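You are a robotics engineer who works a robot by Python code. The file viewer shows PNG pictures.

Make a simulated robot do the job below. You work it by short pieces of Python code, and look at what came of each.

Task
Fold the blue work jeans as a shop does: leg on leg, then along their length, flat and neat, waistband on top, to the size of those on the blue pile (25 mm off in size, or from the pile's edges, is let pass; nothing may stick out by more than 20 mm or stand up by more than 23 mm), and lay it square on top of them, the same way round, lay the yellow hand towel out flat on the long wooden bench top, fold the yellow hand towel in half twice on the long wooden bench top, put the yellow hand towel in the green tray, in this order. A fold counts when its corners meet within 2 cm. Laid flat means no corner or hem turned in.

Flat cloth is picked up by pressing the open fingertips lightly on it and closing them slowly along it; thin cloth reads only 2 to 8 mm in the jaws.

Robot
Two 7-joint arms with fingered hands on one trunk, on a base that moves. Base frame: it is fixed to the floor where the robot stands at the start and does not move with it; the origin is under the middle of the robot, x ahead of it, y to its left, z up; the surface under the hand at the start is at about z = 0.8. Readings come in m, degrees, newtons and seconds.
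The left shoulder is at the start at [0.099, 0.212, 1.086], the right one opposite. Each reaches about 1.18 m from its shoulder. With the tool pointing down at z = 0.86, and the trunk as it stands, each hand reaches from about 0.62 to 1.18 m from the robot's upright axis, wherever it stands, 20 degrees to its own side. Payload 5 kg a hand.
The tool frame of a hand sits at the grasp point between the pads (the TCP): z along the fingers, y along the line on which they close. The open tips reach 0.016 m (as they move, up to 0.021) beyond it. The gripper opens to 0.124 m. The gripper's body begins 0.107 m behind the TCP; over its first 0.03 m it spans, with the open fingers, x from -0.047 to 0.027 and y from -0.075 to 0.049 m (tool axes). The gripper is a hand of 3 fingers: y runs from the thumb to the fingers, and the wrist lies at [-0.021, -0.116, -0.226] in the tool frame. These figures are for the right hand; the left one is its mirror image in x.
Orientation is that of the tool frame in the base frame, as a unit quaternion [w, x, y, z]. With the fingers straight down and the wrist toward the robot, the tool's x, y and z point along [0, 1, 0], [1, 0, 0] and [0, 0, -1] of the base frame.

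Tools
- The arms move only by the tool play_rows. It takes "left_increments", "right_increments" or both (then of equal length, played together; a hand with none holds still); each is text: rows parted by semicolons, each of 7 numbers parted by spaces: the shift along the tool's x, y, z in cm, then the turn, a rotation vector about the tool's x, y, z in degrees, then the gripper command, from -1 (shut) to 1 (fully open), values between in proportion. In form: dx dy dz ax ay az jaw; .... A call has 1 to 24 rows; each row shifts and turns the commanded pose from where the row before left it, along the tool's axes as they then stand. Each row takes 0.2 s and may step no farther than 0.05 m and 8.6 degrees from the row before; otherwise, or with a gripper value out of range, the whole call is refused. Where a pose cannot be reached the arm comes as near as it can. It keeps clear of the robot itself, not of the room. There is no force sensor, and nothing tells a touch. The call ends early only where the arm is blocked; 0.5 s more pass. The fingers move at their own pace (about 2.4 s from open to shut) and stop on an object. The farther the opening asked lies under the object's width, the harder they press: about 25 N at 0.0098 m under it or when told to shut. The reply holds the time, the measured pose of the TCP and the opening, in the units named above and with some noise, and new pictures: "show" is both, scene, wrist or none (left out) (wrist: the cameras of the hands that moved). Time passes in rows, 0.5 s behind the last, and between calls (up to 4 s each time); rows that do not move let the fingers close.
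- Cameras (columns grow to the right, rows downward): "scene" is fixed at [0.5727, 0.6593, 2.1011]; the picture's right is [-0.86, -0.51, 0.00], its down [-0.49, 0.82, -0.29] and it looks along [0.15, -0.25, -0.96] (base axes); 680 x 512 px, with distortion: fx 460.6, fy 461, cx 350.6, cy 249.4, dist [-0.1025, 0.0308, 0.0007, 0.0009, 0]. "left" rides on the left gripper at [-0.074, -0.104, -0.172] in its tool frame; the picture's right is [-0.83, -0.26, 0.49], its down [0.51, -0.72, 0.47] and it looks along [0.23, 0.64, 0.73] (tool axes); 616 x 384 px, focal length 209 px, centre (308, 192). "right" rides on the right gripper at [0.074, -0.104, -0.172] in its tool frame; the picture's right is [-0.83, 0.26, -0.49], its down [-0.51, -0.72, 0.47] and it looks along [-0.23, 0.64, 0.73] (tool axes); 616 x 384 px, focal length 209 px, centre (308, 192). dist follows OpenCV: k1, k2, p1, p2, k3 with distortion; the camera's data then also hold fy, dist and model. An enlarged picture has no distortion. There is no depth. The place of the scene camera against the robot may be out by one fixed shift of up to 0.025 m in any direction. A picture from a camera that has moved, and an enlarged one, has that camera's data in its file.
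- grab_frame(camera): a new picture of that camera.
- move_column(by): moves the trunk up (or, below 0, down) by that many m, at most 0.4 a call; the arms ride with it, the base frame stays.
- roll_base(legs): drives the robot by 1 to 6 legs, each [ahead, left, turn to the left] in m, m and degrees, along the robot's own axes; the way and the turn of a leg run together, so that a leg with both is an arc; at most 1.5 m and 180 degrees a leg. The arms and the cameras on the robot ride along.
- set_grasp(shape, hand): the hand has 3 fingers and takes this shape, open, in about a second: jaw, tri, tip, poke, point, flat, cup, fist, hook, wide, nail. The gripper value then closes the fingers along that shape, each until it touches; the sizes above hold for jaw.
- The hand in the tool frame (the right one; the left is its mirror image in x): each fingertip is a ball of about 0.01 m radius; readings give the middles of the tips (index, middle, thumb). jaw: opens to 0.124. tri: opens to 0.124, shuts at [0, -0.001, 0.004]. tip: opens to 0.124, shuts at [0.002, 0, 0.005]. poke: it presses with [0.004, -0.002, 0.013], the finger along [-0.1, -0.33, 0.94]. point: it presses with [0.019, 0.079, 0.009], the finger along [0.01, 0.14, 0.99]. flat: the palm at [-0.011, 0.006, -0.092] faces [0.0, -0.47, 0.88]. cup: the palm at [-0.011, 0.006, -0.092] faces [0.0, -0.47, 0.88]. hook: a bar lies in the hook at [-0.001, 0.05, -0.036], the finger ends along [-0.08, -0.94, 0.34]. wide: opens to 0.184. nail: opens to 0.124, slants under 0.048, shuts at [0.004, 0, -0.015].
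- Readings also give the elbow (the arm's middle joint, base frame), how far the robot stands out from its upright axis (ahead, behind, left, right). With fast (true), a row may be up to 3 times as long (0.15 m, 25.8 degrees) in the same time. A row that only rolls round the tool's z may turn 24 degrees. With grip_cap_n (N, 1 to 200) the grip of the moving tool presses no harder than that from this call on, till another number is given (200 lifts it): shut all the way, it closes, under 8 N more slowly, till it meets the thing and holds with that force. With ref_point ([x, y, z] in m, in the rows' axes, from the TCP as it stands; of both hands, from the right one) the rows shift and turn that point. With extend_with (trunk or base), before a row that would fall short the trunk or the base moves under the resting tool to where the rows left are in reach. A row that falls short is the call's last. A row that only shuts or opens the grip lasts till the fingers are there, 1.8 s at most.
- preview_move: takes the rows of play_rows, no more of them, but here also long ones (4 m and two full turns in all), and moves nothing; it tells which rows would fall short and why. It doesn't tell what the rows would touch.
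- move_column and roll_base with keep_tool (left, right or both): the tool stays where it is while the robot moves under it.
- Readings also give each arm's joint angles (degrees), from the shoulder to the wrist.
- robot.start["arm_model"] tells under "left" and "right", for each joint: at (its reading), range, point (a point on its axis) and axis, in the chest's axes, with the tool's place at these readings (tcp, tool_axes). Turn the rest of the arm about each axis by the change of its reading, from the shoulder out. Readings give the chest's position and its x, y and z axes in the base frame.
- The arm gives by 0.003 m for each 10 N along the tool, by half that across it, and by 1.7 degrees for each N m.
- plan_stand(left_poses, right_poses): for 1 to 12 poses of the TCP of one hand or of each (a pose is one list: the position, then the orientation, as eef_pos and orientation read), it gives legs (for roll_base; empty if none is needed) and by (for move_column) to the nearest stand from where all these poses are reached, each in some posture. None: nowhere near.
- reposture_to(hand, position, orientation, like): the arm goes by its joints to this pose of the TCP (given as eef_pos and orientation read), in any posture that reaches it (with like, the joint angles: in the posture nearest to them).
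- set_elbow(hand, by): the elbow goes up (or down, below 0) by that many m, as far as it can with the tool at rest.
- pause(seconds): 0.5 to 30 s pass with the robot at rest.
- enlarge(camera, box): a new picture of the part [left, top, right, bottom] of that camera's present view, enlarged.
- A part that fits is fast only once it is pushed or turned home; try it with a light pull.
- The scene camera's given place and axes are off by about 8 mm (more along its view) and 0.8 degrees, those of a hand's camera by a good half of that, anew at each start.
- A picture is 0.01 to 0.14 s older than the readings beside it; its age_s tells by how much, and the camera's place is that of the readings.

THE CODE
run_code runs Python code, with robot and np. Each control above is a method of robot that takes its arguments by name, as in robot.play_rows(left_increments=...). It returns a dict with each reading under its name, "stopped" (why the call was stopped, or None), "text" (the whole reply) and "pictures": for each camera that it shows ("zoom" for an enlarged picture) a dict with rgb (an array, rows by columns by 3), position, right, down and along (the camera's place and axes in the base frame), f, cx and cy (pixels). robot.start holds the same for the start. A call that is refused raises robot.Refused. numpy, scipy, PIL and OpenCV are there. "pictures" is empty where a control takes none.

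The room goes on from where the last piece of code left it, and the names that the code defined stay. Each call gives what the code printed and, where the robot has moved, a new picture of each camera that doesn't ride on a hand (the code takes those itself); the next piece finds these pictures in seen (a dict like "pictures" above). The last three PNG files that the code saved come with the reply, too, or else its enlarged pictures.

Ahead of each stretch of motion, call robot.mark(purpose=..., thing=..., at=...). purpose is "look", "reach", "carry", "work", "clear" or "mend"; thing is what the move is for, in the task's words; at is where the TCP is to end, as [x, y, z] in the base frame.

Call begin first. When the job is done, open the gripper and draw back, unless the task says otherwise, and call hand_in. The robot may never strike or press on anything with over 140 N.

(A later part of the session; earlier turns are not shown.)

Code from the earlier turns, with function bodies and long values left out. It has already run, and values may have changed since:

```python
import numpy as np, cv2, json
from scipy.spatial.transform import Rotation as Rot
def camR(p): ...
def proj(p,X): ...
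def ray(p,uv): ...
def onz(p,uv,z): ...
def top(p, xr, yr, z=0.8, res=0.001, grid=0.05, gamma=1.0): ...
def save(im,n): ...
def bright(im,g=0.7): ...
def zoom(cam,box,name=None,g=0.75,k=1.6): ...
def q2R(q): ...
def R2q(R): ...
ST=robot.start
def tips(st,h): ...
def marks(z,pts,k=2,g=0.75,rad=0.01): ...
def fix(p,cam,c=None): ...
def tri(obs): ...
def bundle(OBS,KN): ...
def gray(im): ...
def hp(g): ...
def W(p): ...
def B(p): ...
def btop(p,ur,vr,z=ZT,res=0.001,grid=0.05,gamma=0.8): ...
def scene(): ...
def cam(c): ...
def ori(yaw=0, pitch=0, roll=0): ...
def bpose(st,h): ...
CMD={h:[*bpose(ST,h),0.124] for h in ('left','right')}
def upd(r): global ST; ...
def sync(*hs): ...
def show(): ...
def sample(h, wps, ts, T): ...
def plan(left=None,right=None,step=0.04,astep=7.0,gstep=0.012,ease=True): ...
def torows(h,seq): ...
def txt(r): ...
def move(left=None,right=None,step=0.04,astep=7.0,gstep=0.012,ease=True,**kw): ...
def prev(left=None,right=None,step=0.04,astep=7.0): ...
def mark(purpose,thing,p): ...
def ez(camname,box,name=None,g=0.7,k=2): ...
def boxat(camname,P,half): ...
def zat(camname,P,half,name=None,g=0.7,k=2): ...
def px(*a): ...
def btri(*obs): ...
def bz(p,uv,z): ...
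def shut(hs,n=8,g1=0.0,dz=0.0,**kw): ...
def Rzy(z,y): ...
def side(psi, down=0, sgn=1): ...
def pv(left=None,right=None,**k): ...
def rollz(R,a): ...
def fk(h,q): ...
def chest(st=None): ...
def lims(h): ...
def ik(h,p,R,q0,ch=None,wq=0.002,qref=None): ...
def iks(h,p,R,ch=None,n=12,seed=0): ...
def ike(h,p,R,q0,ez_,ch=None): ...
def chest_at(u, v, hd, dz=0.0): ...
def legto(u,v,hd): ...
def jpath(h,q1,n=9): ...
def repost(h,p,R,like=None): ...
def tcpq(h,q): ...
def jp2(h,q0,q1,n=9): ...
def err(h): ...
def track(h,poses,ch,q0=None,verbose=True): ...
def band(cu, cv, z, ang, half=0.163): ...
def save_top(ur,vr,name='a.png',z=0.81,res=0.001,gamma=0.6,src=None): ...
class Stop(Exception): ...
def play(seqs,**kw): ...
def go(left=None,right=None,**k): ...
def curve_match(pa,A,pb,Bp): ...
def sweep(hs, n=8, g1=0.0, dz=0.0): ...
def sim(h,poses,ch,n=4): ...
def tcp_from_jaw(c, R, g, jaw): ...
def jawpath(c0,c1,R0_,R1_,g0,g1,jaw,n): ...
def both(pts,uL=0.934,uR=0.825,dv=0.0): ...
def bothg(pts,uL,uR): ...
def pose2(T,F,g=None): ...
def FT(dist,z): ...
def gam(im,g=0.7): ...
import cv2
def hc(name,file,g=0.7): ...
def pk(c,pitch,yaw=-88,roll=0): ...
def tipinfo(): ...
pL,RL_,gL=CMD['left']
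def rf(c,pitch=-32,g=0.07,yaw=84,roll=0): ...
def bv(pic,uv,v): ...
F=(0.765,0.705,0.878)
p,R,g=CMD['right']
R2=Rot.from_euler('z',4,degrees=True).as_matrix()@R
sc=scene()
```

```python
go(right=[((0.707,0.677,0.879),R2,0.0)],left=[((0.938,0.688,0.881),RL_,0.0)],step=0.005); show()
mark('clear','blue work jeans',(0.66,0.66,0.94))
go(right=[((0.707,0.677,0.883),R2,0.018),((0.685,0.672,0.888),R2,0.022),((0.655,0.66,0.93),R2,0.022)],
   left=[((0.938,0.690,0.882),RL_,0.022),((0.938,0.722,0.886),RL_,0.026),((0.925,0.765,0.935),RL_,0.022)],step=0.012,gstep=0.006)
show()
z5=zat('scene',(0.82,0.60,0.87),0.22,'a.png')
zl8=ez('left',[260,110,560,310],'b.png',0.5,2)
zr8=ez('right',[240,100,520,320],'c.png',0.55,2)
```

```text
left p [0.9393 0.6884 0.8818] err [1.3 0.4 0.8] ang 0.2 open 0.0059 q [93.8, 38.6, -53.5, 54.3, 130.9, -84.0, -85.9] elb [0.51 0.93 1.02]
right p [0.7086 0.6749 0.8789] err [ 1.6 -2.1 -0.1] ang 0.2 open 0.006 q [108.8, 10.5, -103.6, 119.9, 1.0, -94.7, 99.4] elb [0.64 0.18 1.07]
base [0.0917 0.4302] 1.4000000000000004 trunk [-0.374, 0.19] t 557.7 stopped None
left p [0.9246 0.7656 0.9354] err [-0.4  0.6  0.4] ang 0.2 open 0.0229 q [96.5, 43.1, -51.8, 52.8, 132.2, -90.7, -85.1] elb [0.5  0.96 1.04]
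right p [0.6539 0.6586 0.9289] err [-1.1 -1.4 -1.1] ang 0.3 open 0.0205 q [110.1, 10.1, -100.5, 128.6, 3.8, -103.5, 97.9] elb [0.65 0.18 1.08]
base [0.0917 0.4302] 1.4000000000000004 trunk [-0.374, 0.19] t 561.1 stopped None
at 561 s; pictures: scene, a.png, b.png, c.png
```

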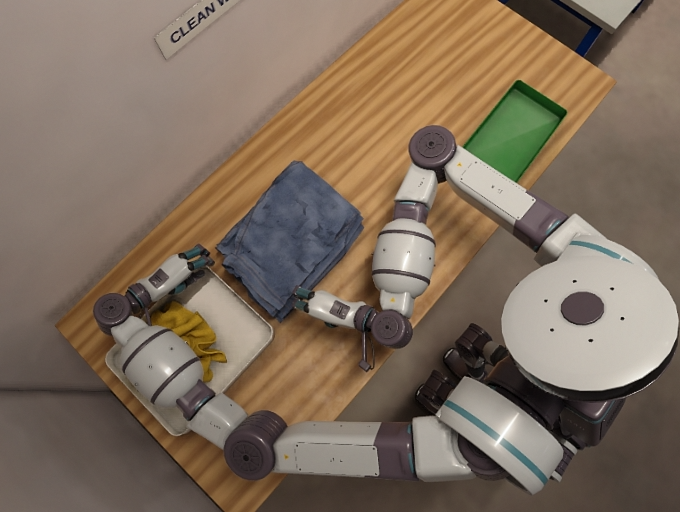

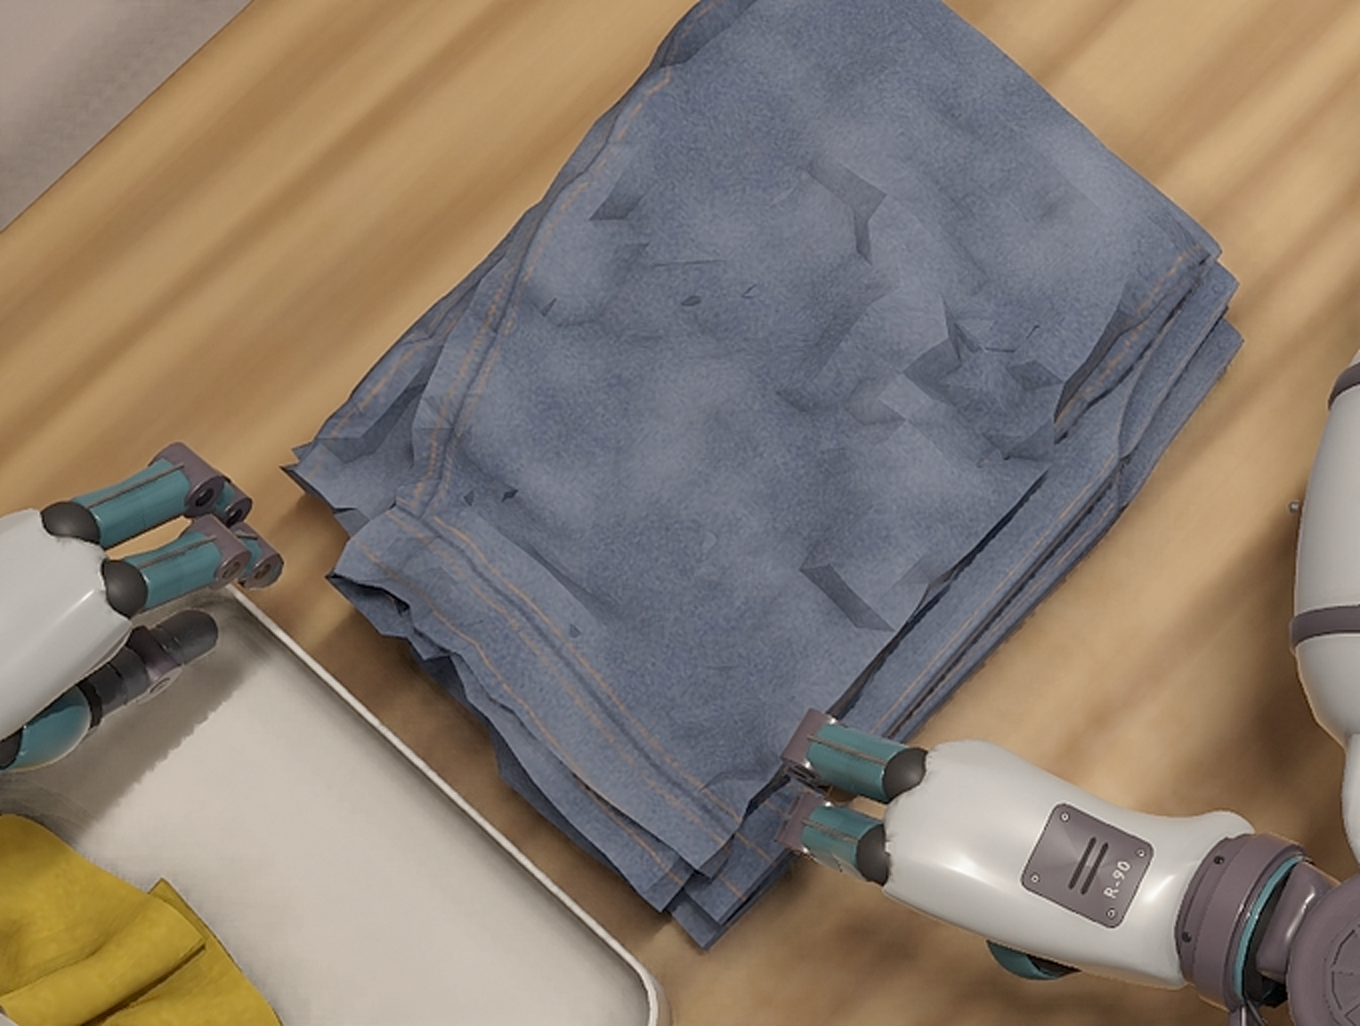

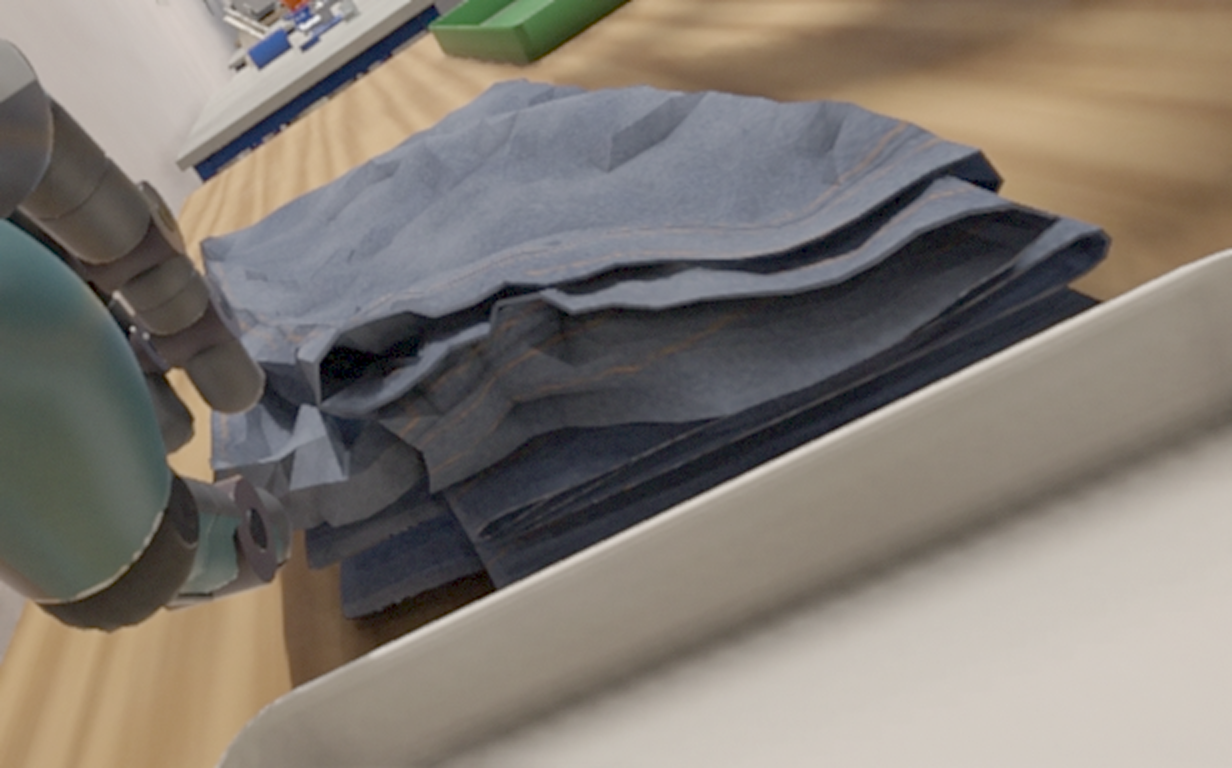

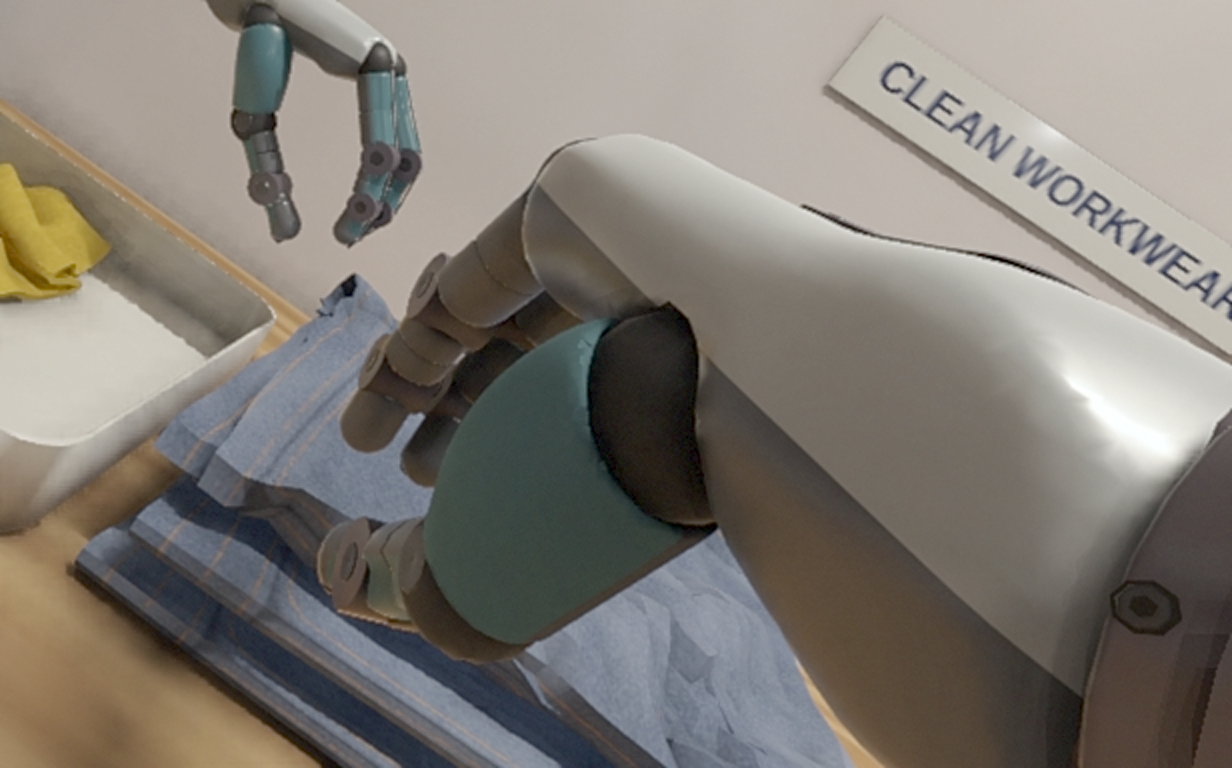

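```python
print('far corner top',btri((z5,(338,574)),(zl8,(320,362)),(zr8,(355,275))))
print('far corner top',btri((zl8,(320,362)),(zr8,(355,275))))
print('far corner low',btri((z5,(328,577)),(zl8,(322,408))))
print('L1 rim',btri((z5,(408,603)),(zl8,(410,314))))
print('L1 rim2',btri((z5,(453,655)),(zl8,(507,286))))
print('L2',btri((z5,(493,722)),(zl8,(572,313))))
print('L2 near',btri((z5,(660,912)),(zl8,(1060,218)),(zr8,(157,445))))
print('L1 near',btri((z5,(712,880)),(zl8,(1002,180)),(zr8,(200,486))))
print('wrinkle',btri((z5,(803,568)),(zl8,(612,134))))
print('wrinkle',btri((z5,(892,630)),(zl8,(705,95))))
print('fold far',btri((z5,(282,467)),(zl8,(213,470))))
print('rf near',btri((z5,(1222,250)),(zl8,(525,80))))
for uv in [(498,772),(545,830),(660,912)]: print(bz(z5,uv,0.86).round(3))
```

```text
far corner top (array([0.8937, 0.7224, 0.925 ]), [array([-4.,  4.]), array([1., 1.]), array([4., 1.])])
far corner top (array([0.8934, 0.7243, 0.9254]), [array([2., 2.]), array([ 1., -1.])])
far corner low (array([0.9012, 0.7239, 0.9124]), [array([-1., -0.]), array([ 1., -0.])])
L1 rim (array([0.8648, 0.7097, 0.919 ]), [array([1., 2.]), array([-3.,  0.])])
L1 rim2 (array([0.8364, 0.7129, 0.9127]), [array([2., 3.]), array([-6.,  1.])])
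L2 (array([0.8175, 0.7194, 0.8941]), [array([ -8., -13.]), array([22., -3.])])
L2 near (array([0.7101, 0.7336, 0.8611]), [array([-3.,  6.]), array([-7., -1.]), array([3., 3.])])
L1 near (array([0.7033, 0.7093, 0.8621]), [array([-3.,  5.]), array([-3., -0.]), array([4., 3.])])
wrinkle (array([0.7589, 0.5875, 0.8913]), [array([3., 7.]), array([-8.,  2.])])
wrinkle (array([0.7158, 0.5804, 0.8814]), [array([1., 4.]), array([-5.,  1.])])
fold far (array([0.9528, 0.703 , 0.9025]), [array([3., 2.]), array([-5.,  1.])])
rf near (array([0.7282, 0.3528, 0.8716]), [array([2., 3.]), array([-3.,  1.])])
[0.805 0.734 0.86 ]
[0.772 0.739 0.86 ]
[0.711 0.731 0.86 ]
at 561 s; pictures: none, as the robot has not moved
```

```python
for uv in [(430,492),(520,445),(560,428),(700,420),(900,340)]: print(uv,bz(zl8,uv,0.853).round(3))
def lf(c,pitch=20,g=0.04,yaw=-88,roll=0):
    R=ori(yaw,pitch,roll); return (tcp_from_jaw(c,R,g,'f'),R,g)
mark('mend','blue work jeans',(0.874,0.73,0.888))
go(left=[lf((0.885,0.715,0.955),24),lf((0.876,0.703,0.935))],step=0.02)
go(left=[lf((0.874,0.701,0.896))],step=0.008); show(); print([B(t).round(4) for t in tips(ST,'left')])
z5=zat('scene',(0.82,0.68,0.87),0.15,'a.png')
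zl8=ez('left',[240,130,560,350],'b.png',0.5,2)
zr8=ez('right',[240,130,420,270],'c.png',0.55,2)
```

```text
(430, 492) [0.892 0.703 0.853]
(520, 445) [0.857 0.703 0.853]
(560, 428) [0.843 0.705 0.853]
(700, 420) [0.809 0.733 0.853]
(900, 340) [0.756 0.74  0.853]
left p [0.8728 0.7311 0.8917] err [-0.2  0.2  1.3] ang 0.2 open 0.039 q [92.2, 50.5, -55.9, 73.5, 124.7, -78.4, -76.4] elb [0.45 1.   1.04]
right p [0.6539 0.6587 0.9288] err [-1.1 -1.3 -1.2] ang 0.3 open 0.0205 q [110.2, 10.1, -100.4, 128.6, 3.9, -103.6, 97.9] elb [0.65 0.18 1.08]
base [0.0917 0.4302] 1.4000000000000004 trunk [-0.374, 0.19] t 564.0 stopped None
[array([0.8658, 0.7003, 0.898 ]), array([0.8903, 0.7027, 0.8968]), array([0.8715, 0.758 , 0.8781])]
at 564 s; pictures: scene, a.png, b.png, c.png
```

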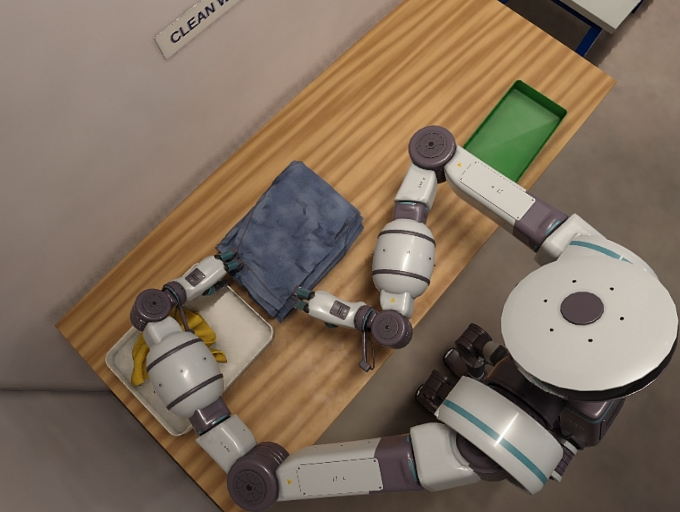

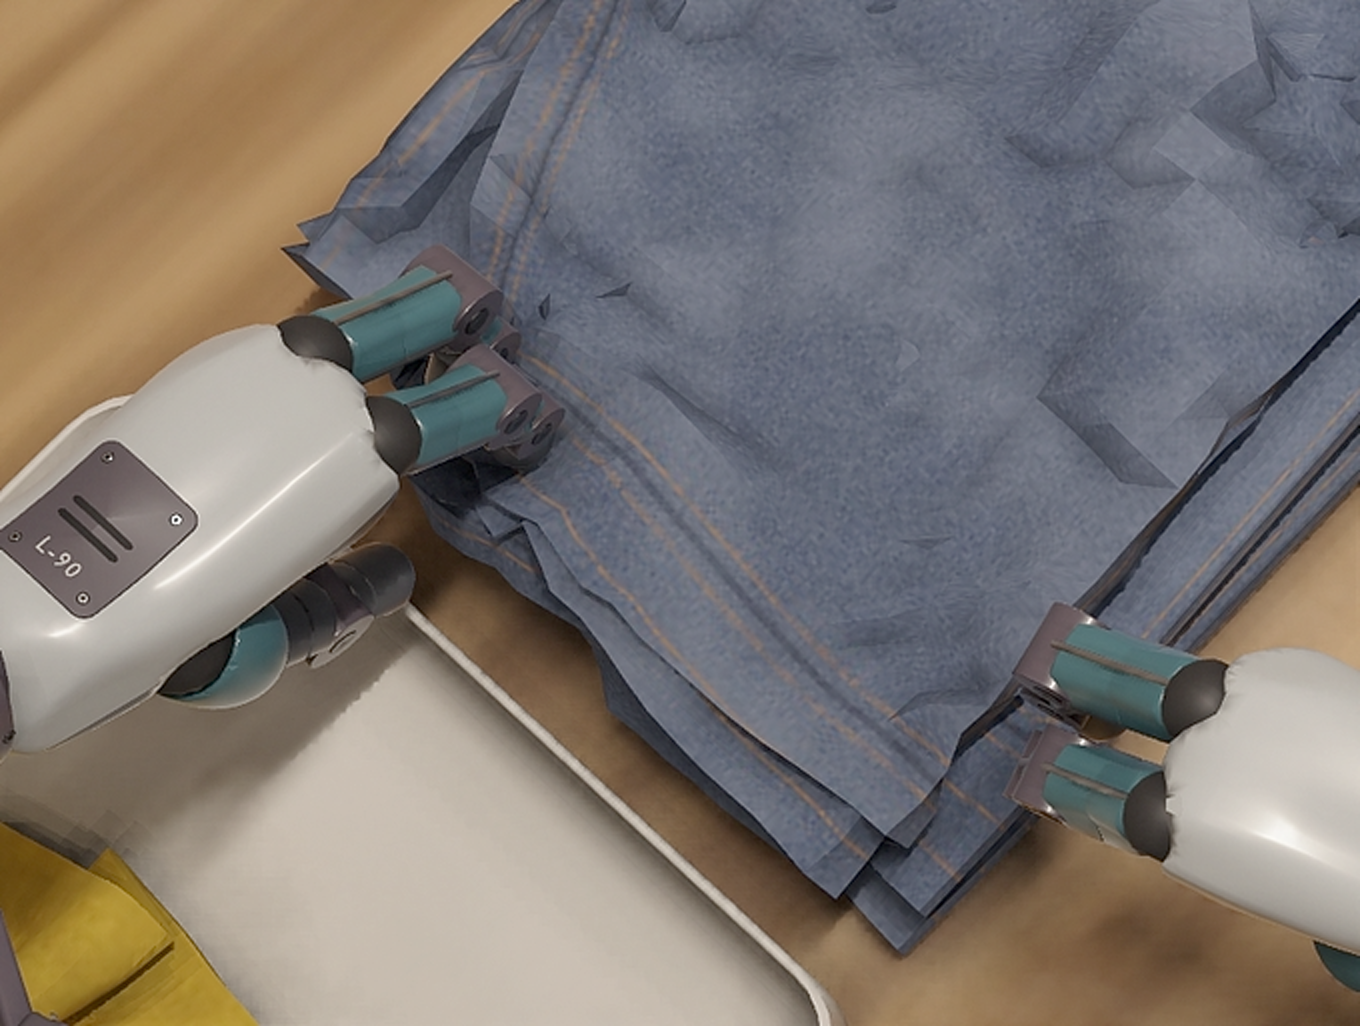

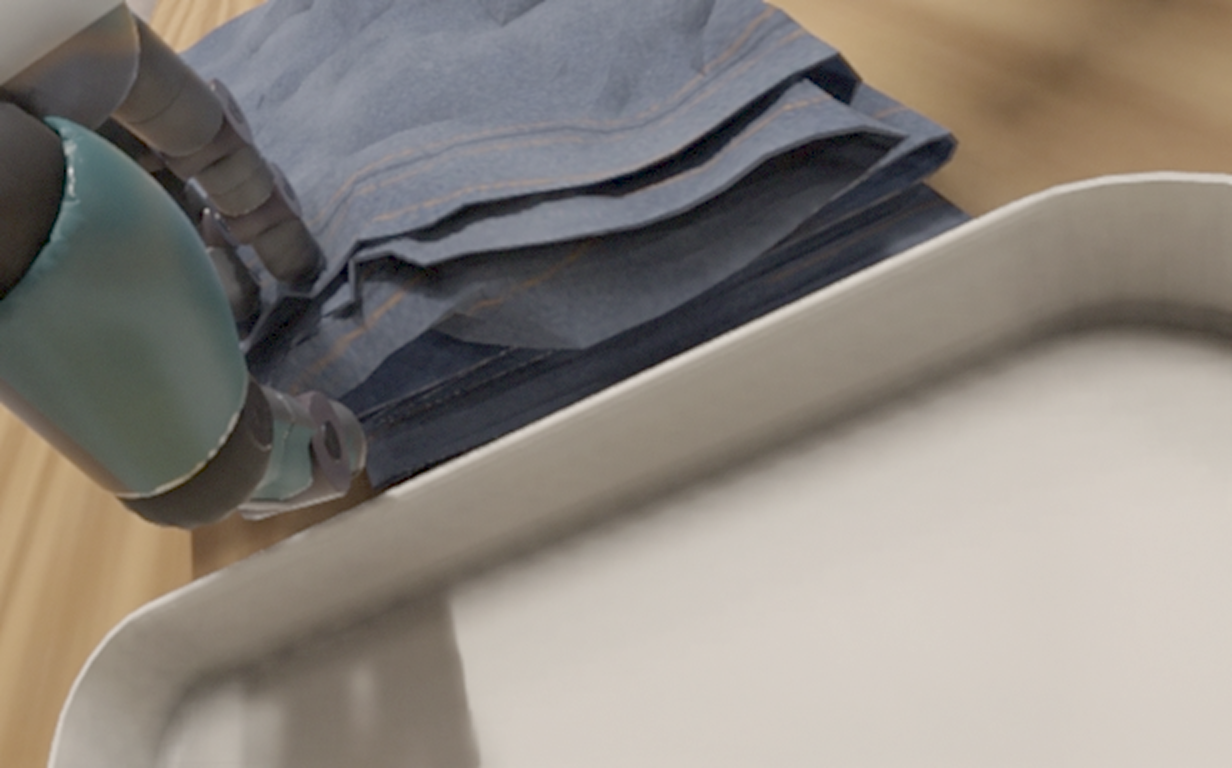

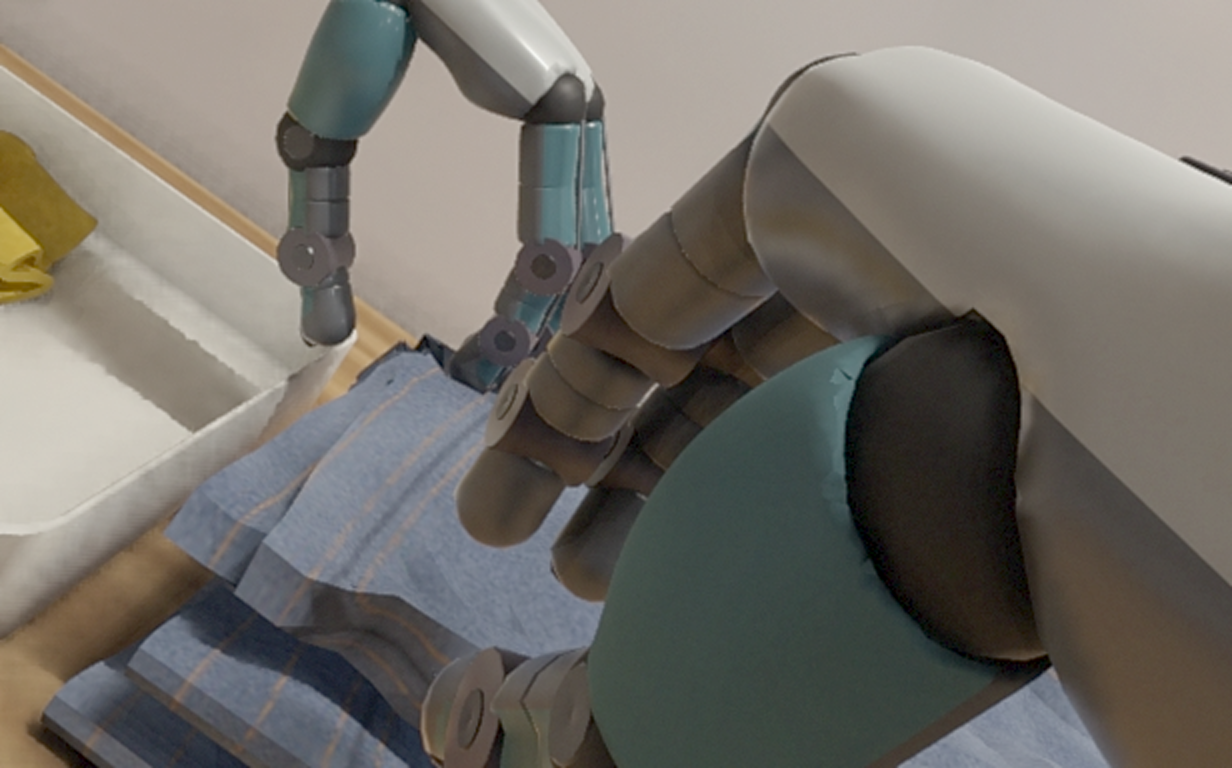

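```python
go(left=[lf((0.874,0.706,0.882))],step=0.005); print(err('left').round(4),[B(t).round(4) for t in tips(ST,'left')])
z5=zat('scene',(0.82,0.68,0.87),0.15,'a.png')
go(left=[lf((0.885,0.706,0.925)),lf((0.925,0.698,0.935)),lf((0.938,0.692,0.915)),lf((0.938,0.690,0.883))],step=0.015); print(err('left').round(4),[B(t).round(4) for t in tips(ST,'left')])
z6=zat('scene',(0.82,0.68,0.87),0.15,'b.png')
zl8=ez('left',[240,100,616,350],'c.png',0.5,2)
zr8=ez('right',[240,130,420,270],None,0.55,2)
```

```text
[ 0.0007 -0.0007  0.0024] [array([0.8667, 0.7045, 0.8852]), array([0.8913, 0.7054, 0.8851]), array([0.8732, 0.7634, 0.8647])]
[0.0007 0.0011 0.0009] [array([0.9307, 0.6902, 0.8846]), array([0.9553, 0.6911, 0.8845]), array([0.9372, 0.7492, 0.8643])]
at 568 s; pictures: scene, a.png, b.png, c.png
```

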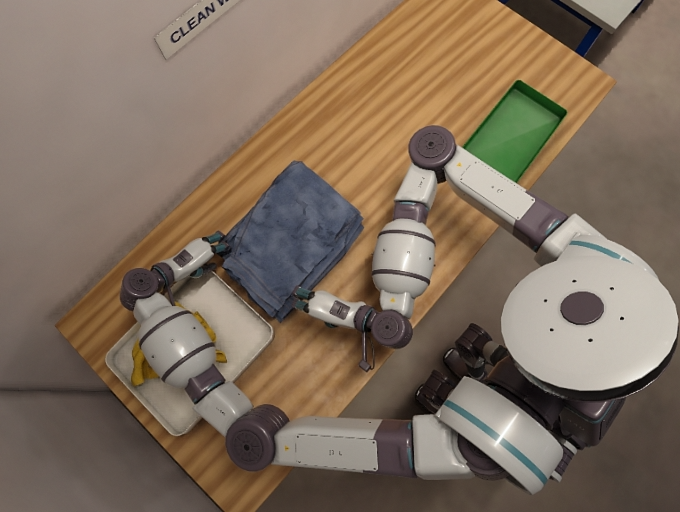

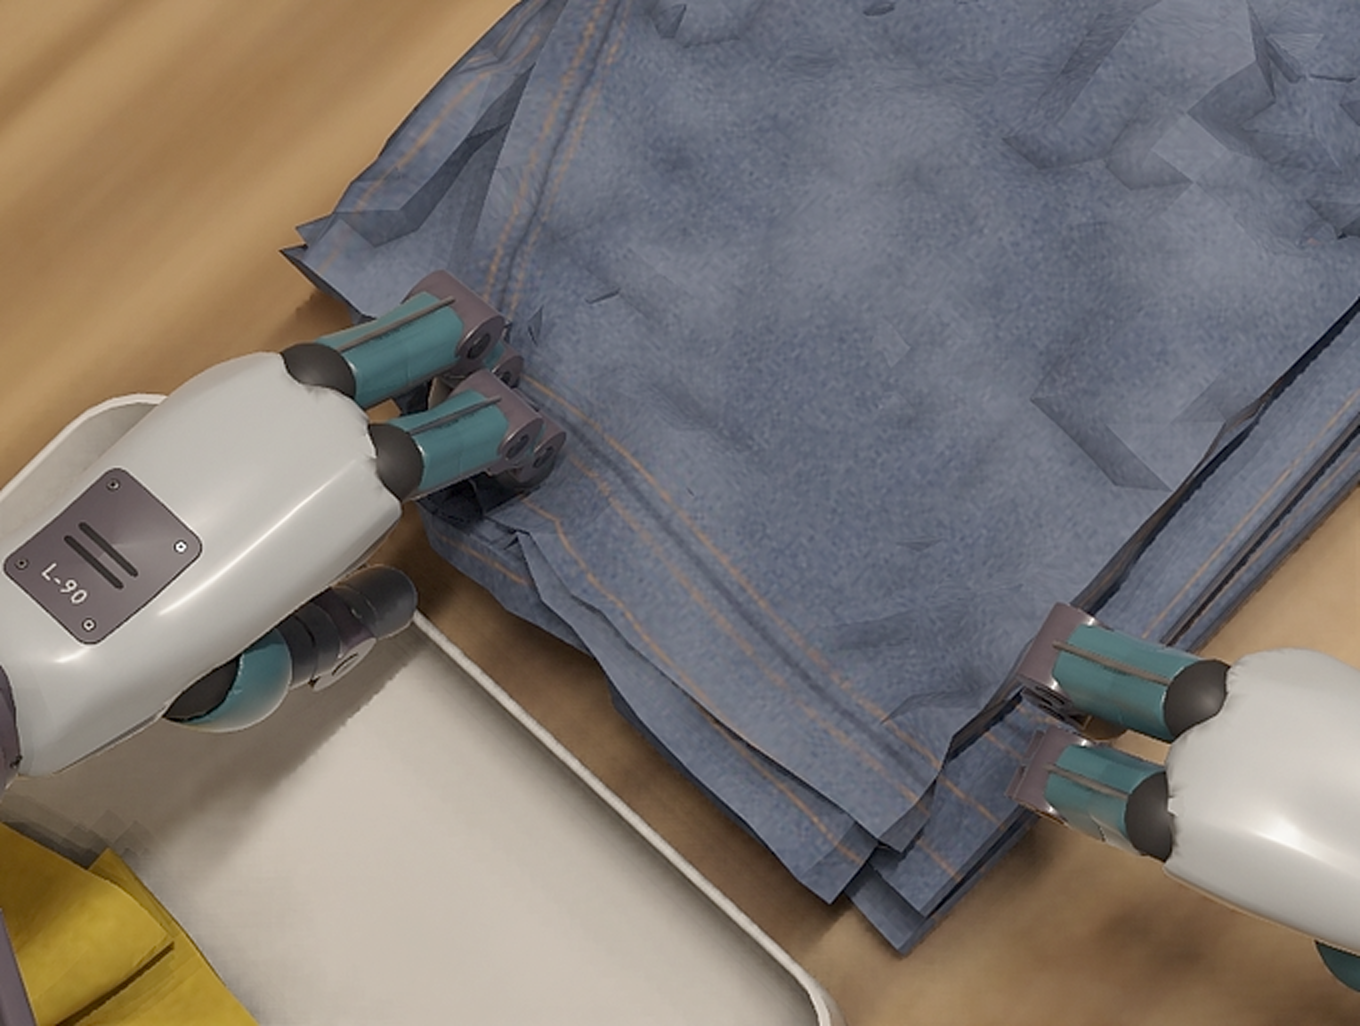

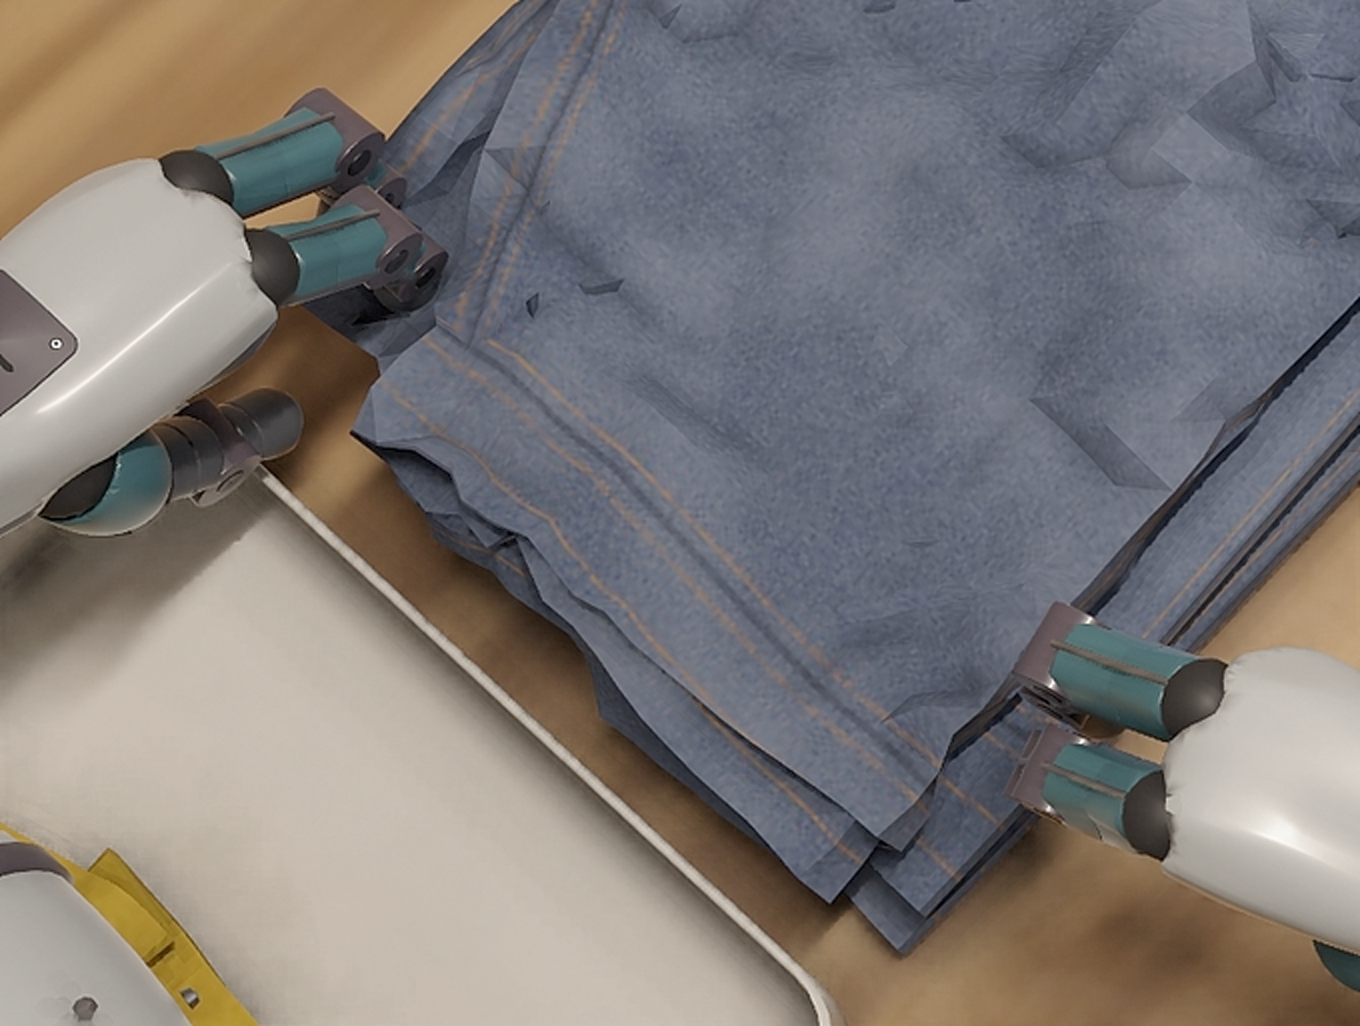

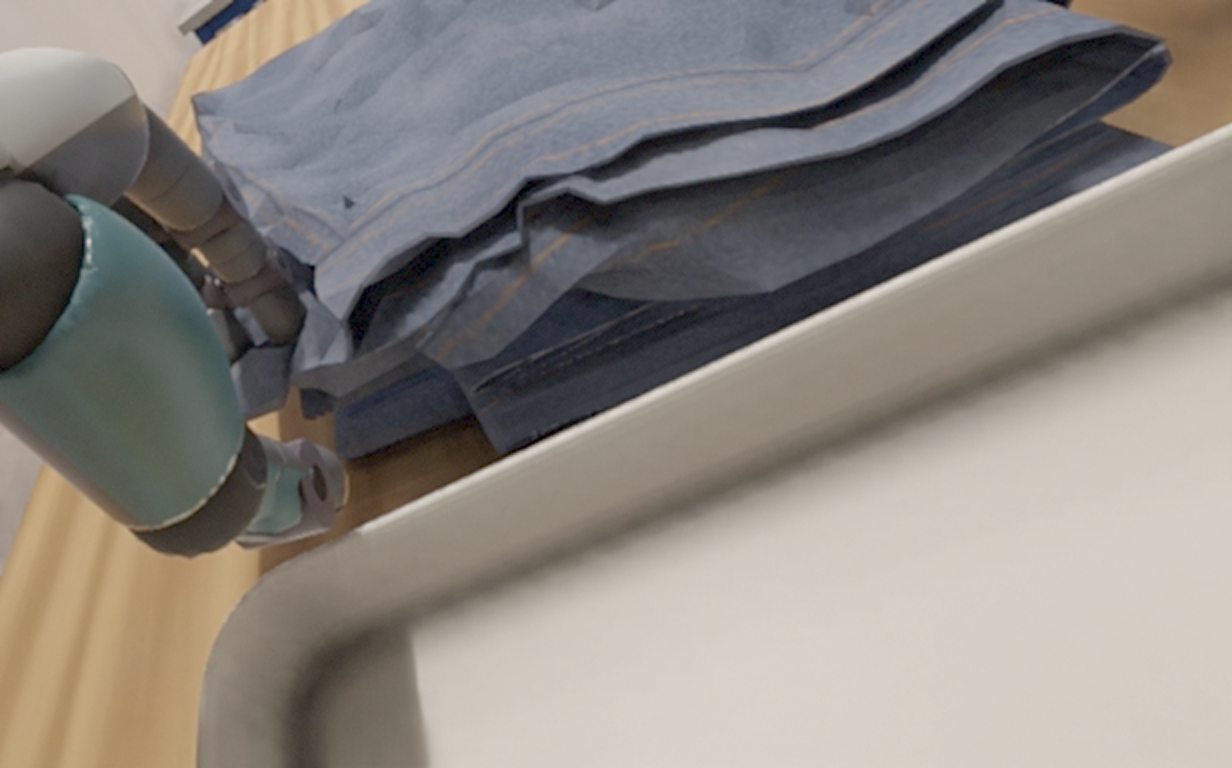

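```python
go(left=[lf((0.938,0.690,0.876))],step=0.005); print(err('left').round(4),[B(t).round(4) for t in tips(ST,'left')])
mark('clear','blue work jeans',(0.92,0.79,0.95))
go(left=[lf((0.937,0.695,0.92)),lf((0.92,0.765,0.955),28)],step=0.02); show()
z5=zat('scene',(0.82,0.60,0.87),0.22,'a.png')
zl8=ez('left',[280,120,560,320],'b.png',0.5,2)
zr8=ez('right',[240,130,420,270],'c.png',0.55,2)
```

```text
[0.0015 0.0004 0.0009] [array([0.9315, 0.6896, 0.8776]), array([0.9561, 0.6904, 0.8775]), array([0.938 , 0.7485, 0.8573])]
left p [0.9181 0.7948 0.9475] err [-0.9  1.   2.2] ang 0.2 open 0.04 q [97.5, 45.8, -52.4, 54.8, 130.1, -90.2, -83.3] elb [0.49 0.97 1.06]
right p [0.6539 0.6584 0.9287] err [-1.1 -1.6 -1.3] ang 0.2 open 0.0205 q [110.0, 10.1, -100.6, 128.6, 3.7, -103.5, 98.0] elb [0.65 0.18 1.08]
base [0.0917 0.4302] 1.4000000000000004 trunk [-0.374, 0.19] t 570.9 stopped None
at 571 s; pictures: scene, a.png, b.png, c.png
```

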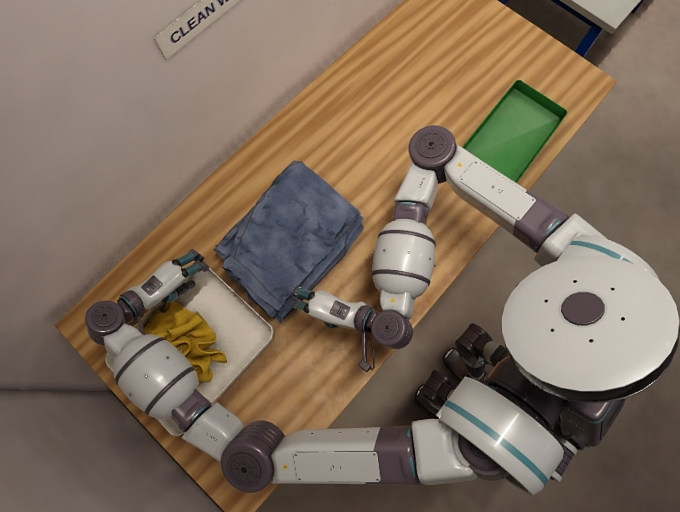

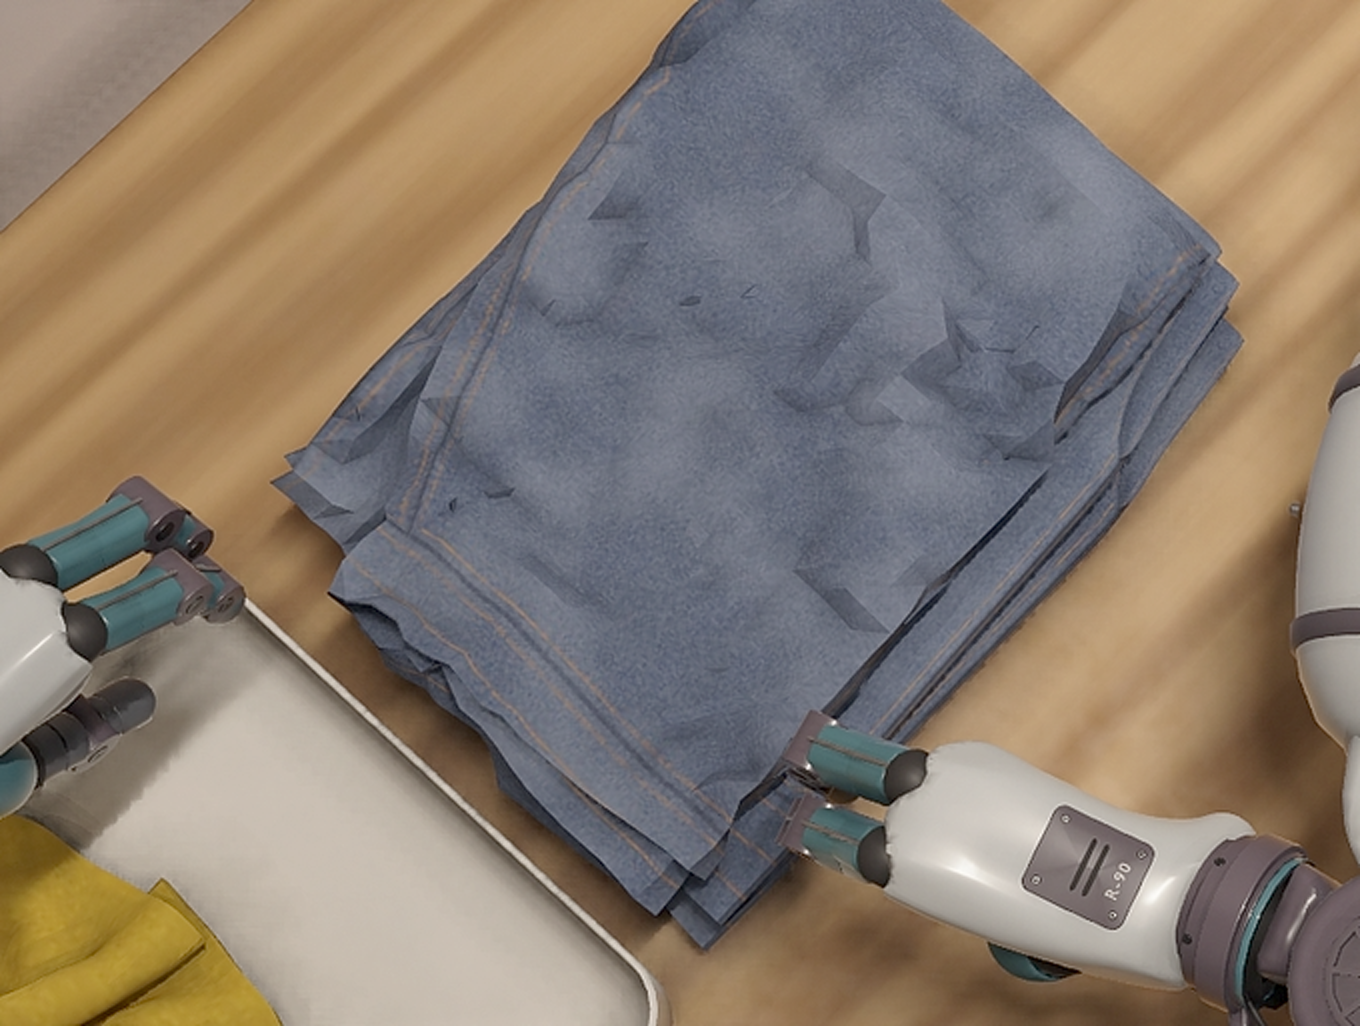

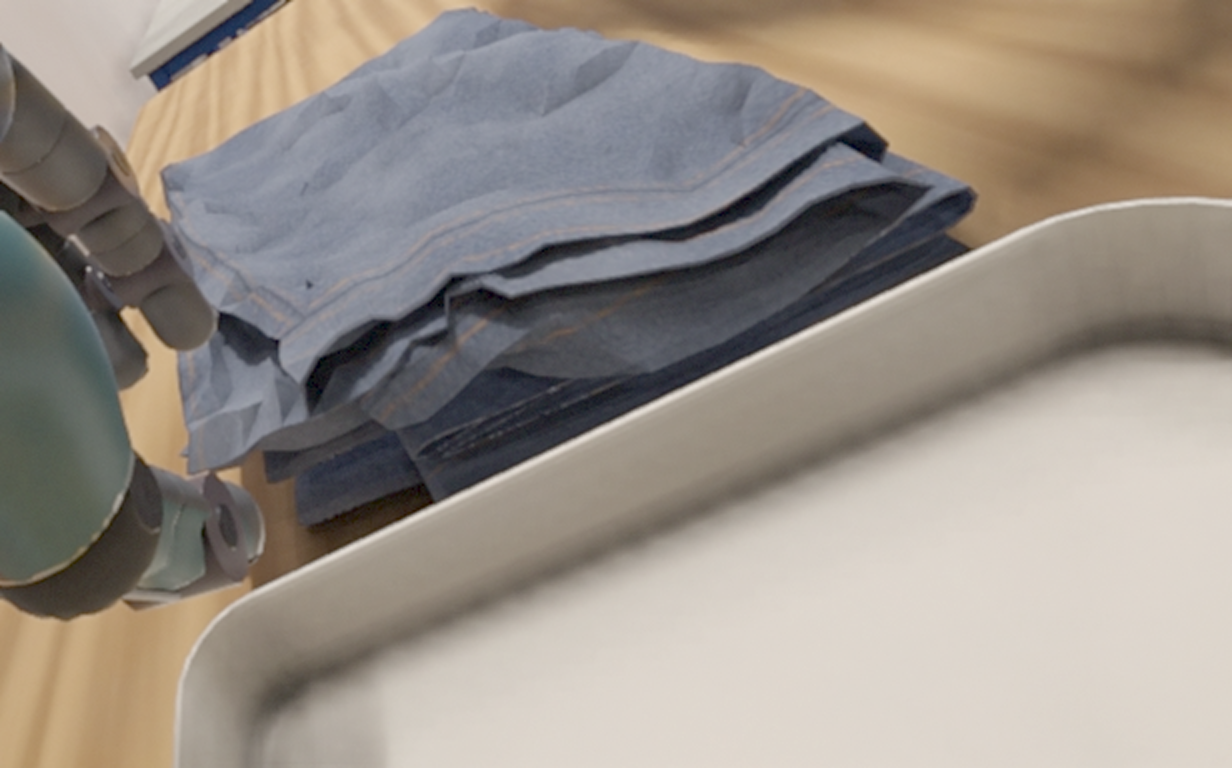

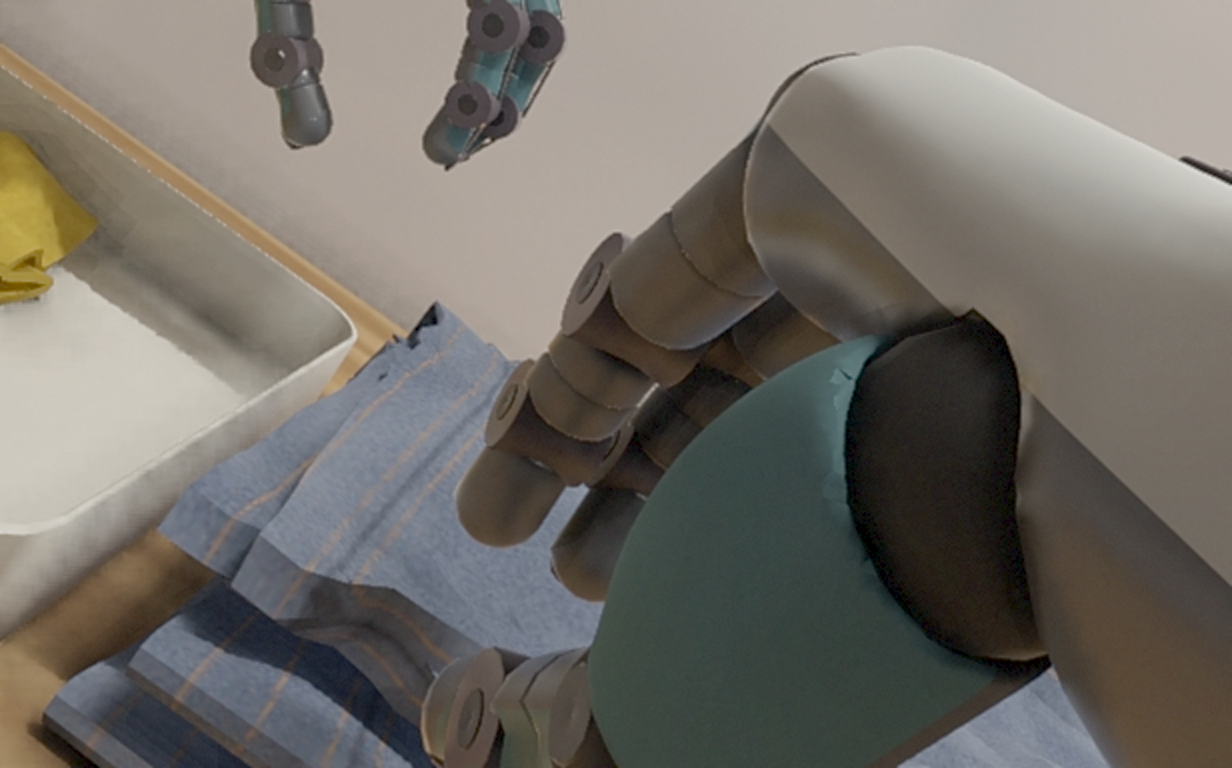

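```python
print('far corner',btri((z5,(345,603)),(zl8,(318,358)),(zr8,(437,302))))
print('far corner2',btri((z5,(328,593)),(zl8,(303,383))))
print('far corner low',btri((z5,(331,595)),(zl8,(311,415))))
print('L1 a',btri((z5,(395,622)),(zl8,(388,320))))
print('L1 b',btri((z5,(450,663)),(zl8,(455,276))))
print('mark',btri((z5,(453,505)),(zl8,(308,285))))
print('mark2',btri((z5,(590,217)),(zl8,(307,187))))
print('fold corner',btri((z5,(271,483)),(zl8,(189,473))))
print('fold corner2',btri((z5,(285,458)),(zl8,(182,456))))
print('L2 near',btri((z5,(657,915)),(zl8,(932,186)),(zr8,(160,528))))
for uv in [(498,785),(545,835),(657,915),(400,680)]: print(bz(z5,uv,0.86).round(3))
def sweepmap(pa,pb,ur,vr,zs,res=0.002,win=13):
    us=np.arange(ur[1],ur[0],-res); vs=np.arange(vr[1],vr[0],-res)
    U,V=np.meshgrid(us,vs,indexing='ij'); S=[]
    def prep(p,s):
        g=np.log(p['rgb'].astype(np.float32).mean(2)+8); return cv2.GaussianBlur(g,(0,0),s)
    ga,gb=prep(pa,1.5),prep(pb,1.2)
    o=W((0,0,0)); eu=W((1,0,0))-o; ev=W((0,1,0))-o; ez_=W((0,0,1))-o
    for z in zs:
        X=o+U[...,None]*eu+V[...,None]*ev+z*ez_
        I=[]
        for p,g in ((pa,ga),(pb,gb)):
            q=proj(p,X).astype(np.float32); w=cv2.remap(g,q[...,0],q[...,1],cv2.INTER_LINEAR)
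            w=cv2.GaussianBlur(w,(0,0),1.0)-cv2.GaussianBlur(w,(0,0),6); I.append(w)
        f=lambda a: cv2.GaussianBlur(a,(0,0),win/2)
        S.append(f(I[0]*I[1])/np.sqrt(f(I[0]**2)*f(I[1]**2)+1e-12))
    S=np.array(S); return us,vs,np.array(zs)[S.argmax(0)],S.max(0)
print(z5['rgb'].shape,zl8['rgb'].shape)
us,vs,H,C=sweepmap(z5,zl8,(0.70,0.98),(0.35,0.73),np.arange(0.86,0.925,0.002))
np.set_printoptions(linewidth=220)
print('v   ',np.round(vs[5::10],2))
for i in range(5,len(us),10): print(round(us[i],2),' '.join(('%3d'%round((H[i,j]-0.8)*1000) if C[i,j]>0.5 else '  .') for j in range(5,len(vs),10)))
```

```text
far corner (array([0.8898, 0.7284, 0.9045]), [array([-2.,  4.]), array([-0.,  2.]), array([5., 1.])])
far corner2 (array([0.8998, 0.7285, 0.8996]), [array([2., 2.]), array([-3.,  1.])])
far corner low (array([0.904 , 0.7282, 0.8861]), [array([1., 1.]), array([-2.,  0.])])
L1 a (array([0.8667, 0.7189, 0.9009]), [array([5., 7.]), array([-10.,   2.])])
L1 b (array([0.8385, 0.7159, 0.9011]), [array([3., 4.]), array([-6.,  1.])])
mark (array([0.8885, 0.6666, 0.9011]), [array([1., 1.]), array([-1.,  0.])])
mark2 (array([0.9053, 0.5389, 0.904 ]), [array([46., 52.]), array([-53.,   8.])])
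fold corner (array([0.9636, 0.7106, 0.8765]), [array([1., 1.]), array([-1.,  0.])])
fold corner2 (array([0.9669, 0.6987, 0.8775]), [array([1., 1.]), array([-2.,  1.])])
L2 near (array([0.7095, 0.7354, 0.8619]), [array([-2.,  7.]), array([-5.,  1.]), array([8., 3.])])
[0.801 0.738 0.86 ]
[0.771 0.74  0.86 ]
[0.711 0.733 0.86 ]
[0.865 0.734 0.86 ]
(513, 680, 3) (384, 616, 3)
v    [0.72 0.7  0.68 0.66 0.64 0.62 0.6  0.58 0.56 0.54 0.52 0.5  0.48 0.46 0.44 0.42 0.4  0.38 0.36]
0.97   . 110  84  82  82  82   .   .   .   .  66  68  78  78   .   .   .   .   .
0.95   .   .   .   .   .   .   .   .  76  76   .   .   .   .   .   .   .   .   .
0.93   .   .   .   . 104 104   .   .   .  76   .   .   .   .   .   .   .   .   .
0.91  66   .   .   .   . 104   .   .   .  96   .  92  90 114   .   .   .   .   .
0.89 100 100   .   .   .   .   .  86  86  88  90  90  90 114 114  64   .   .   .
0.87 100 100 100   .   .  90  88  86  86  86  88  90  92   .   .  62   .   .   .
0.85 100 100 100   .   .  88  88  88  88  88  90  90  98 104   .  62   .   .   .
0.83 100 100 100  98   .  90  90  90  92  94  94 100   . 104   .   .   .   .   .
0.81 100 100  98  96   .  90  92  94  94  94  94 102   .   . 100   .   .   .   .
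0.79 100 100   .  94   .   .   .  92  92  94   .   .   .   .   .  82  84   .  68
0.77   .   .   .   .   .  78  80  80  90  94  96   .   .   .   . 100 102   .   .
0.75  74  74   .   .   .  78  80   .  88  88   .   .   .   . 100 100  68   .   .
0.73  74  74 114 114  96 108 106 106 104 102 100   .   . 100 100 100   .  60  60
0.71   . 114 114 114 112 108 108 106 104   . 100   .   .   . 100 100   .   .   .
at 571 s; pictures: none, as the robot has not moved
```

```python
zt=zat('scene',(0.86,0.98,0.83),0.19,'a.png',0.8)
r=hc('right','b.png',0.8)
q=proj(r,W((0.86,0.98,0.83))); print(q)
zrt=ez('right',[110,110,290,230],'c.png',0.8,2)
```

```text
[181.3559 147.6648]
at 571 s; pictures: a.png, b.png, c.png
```

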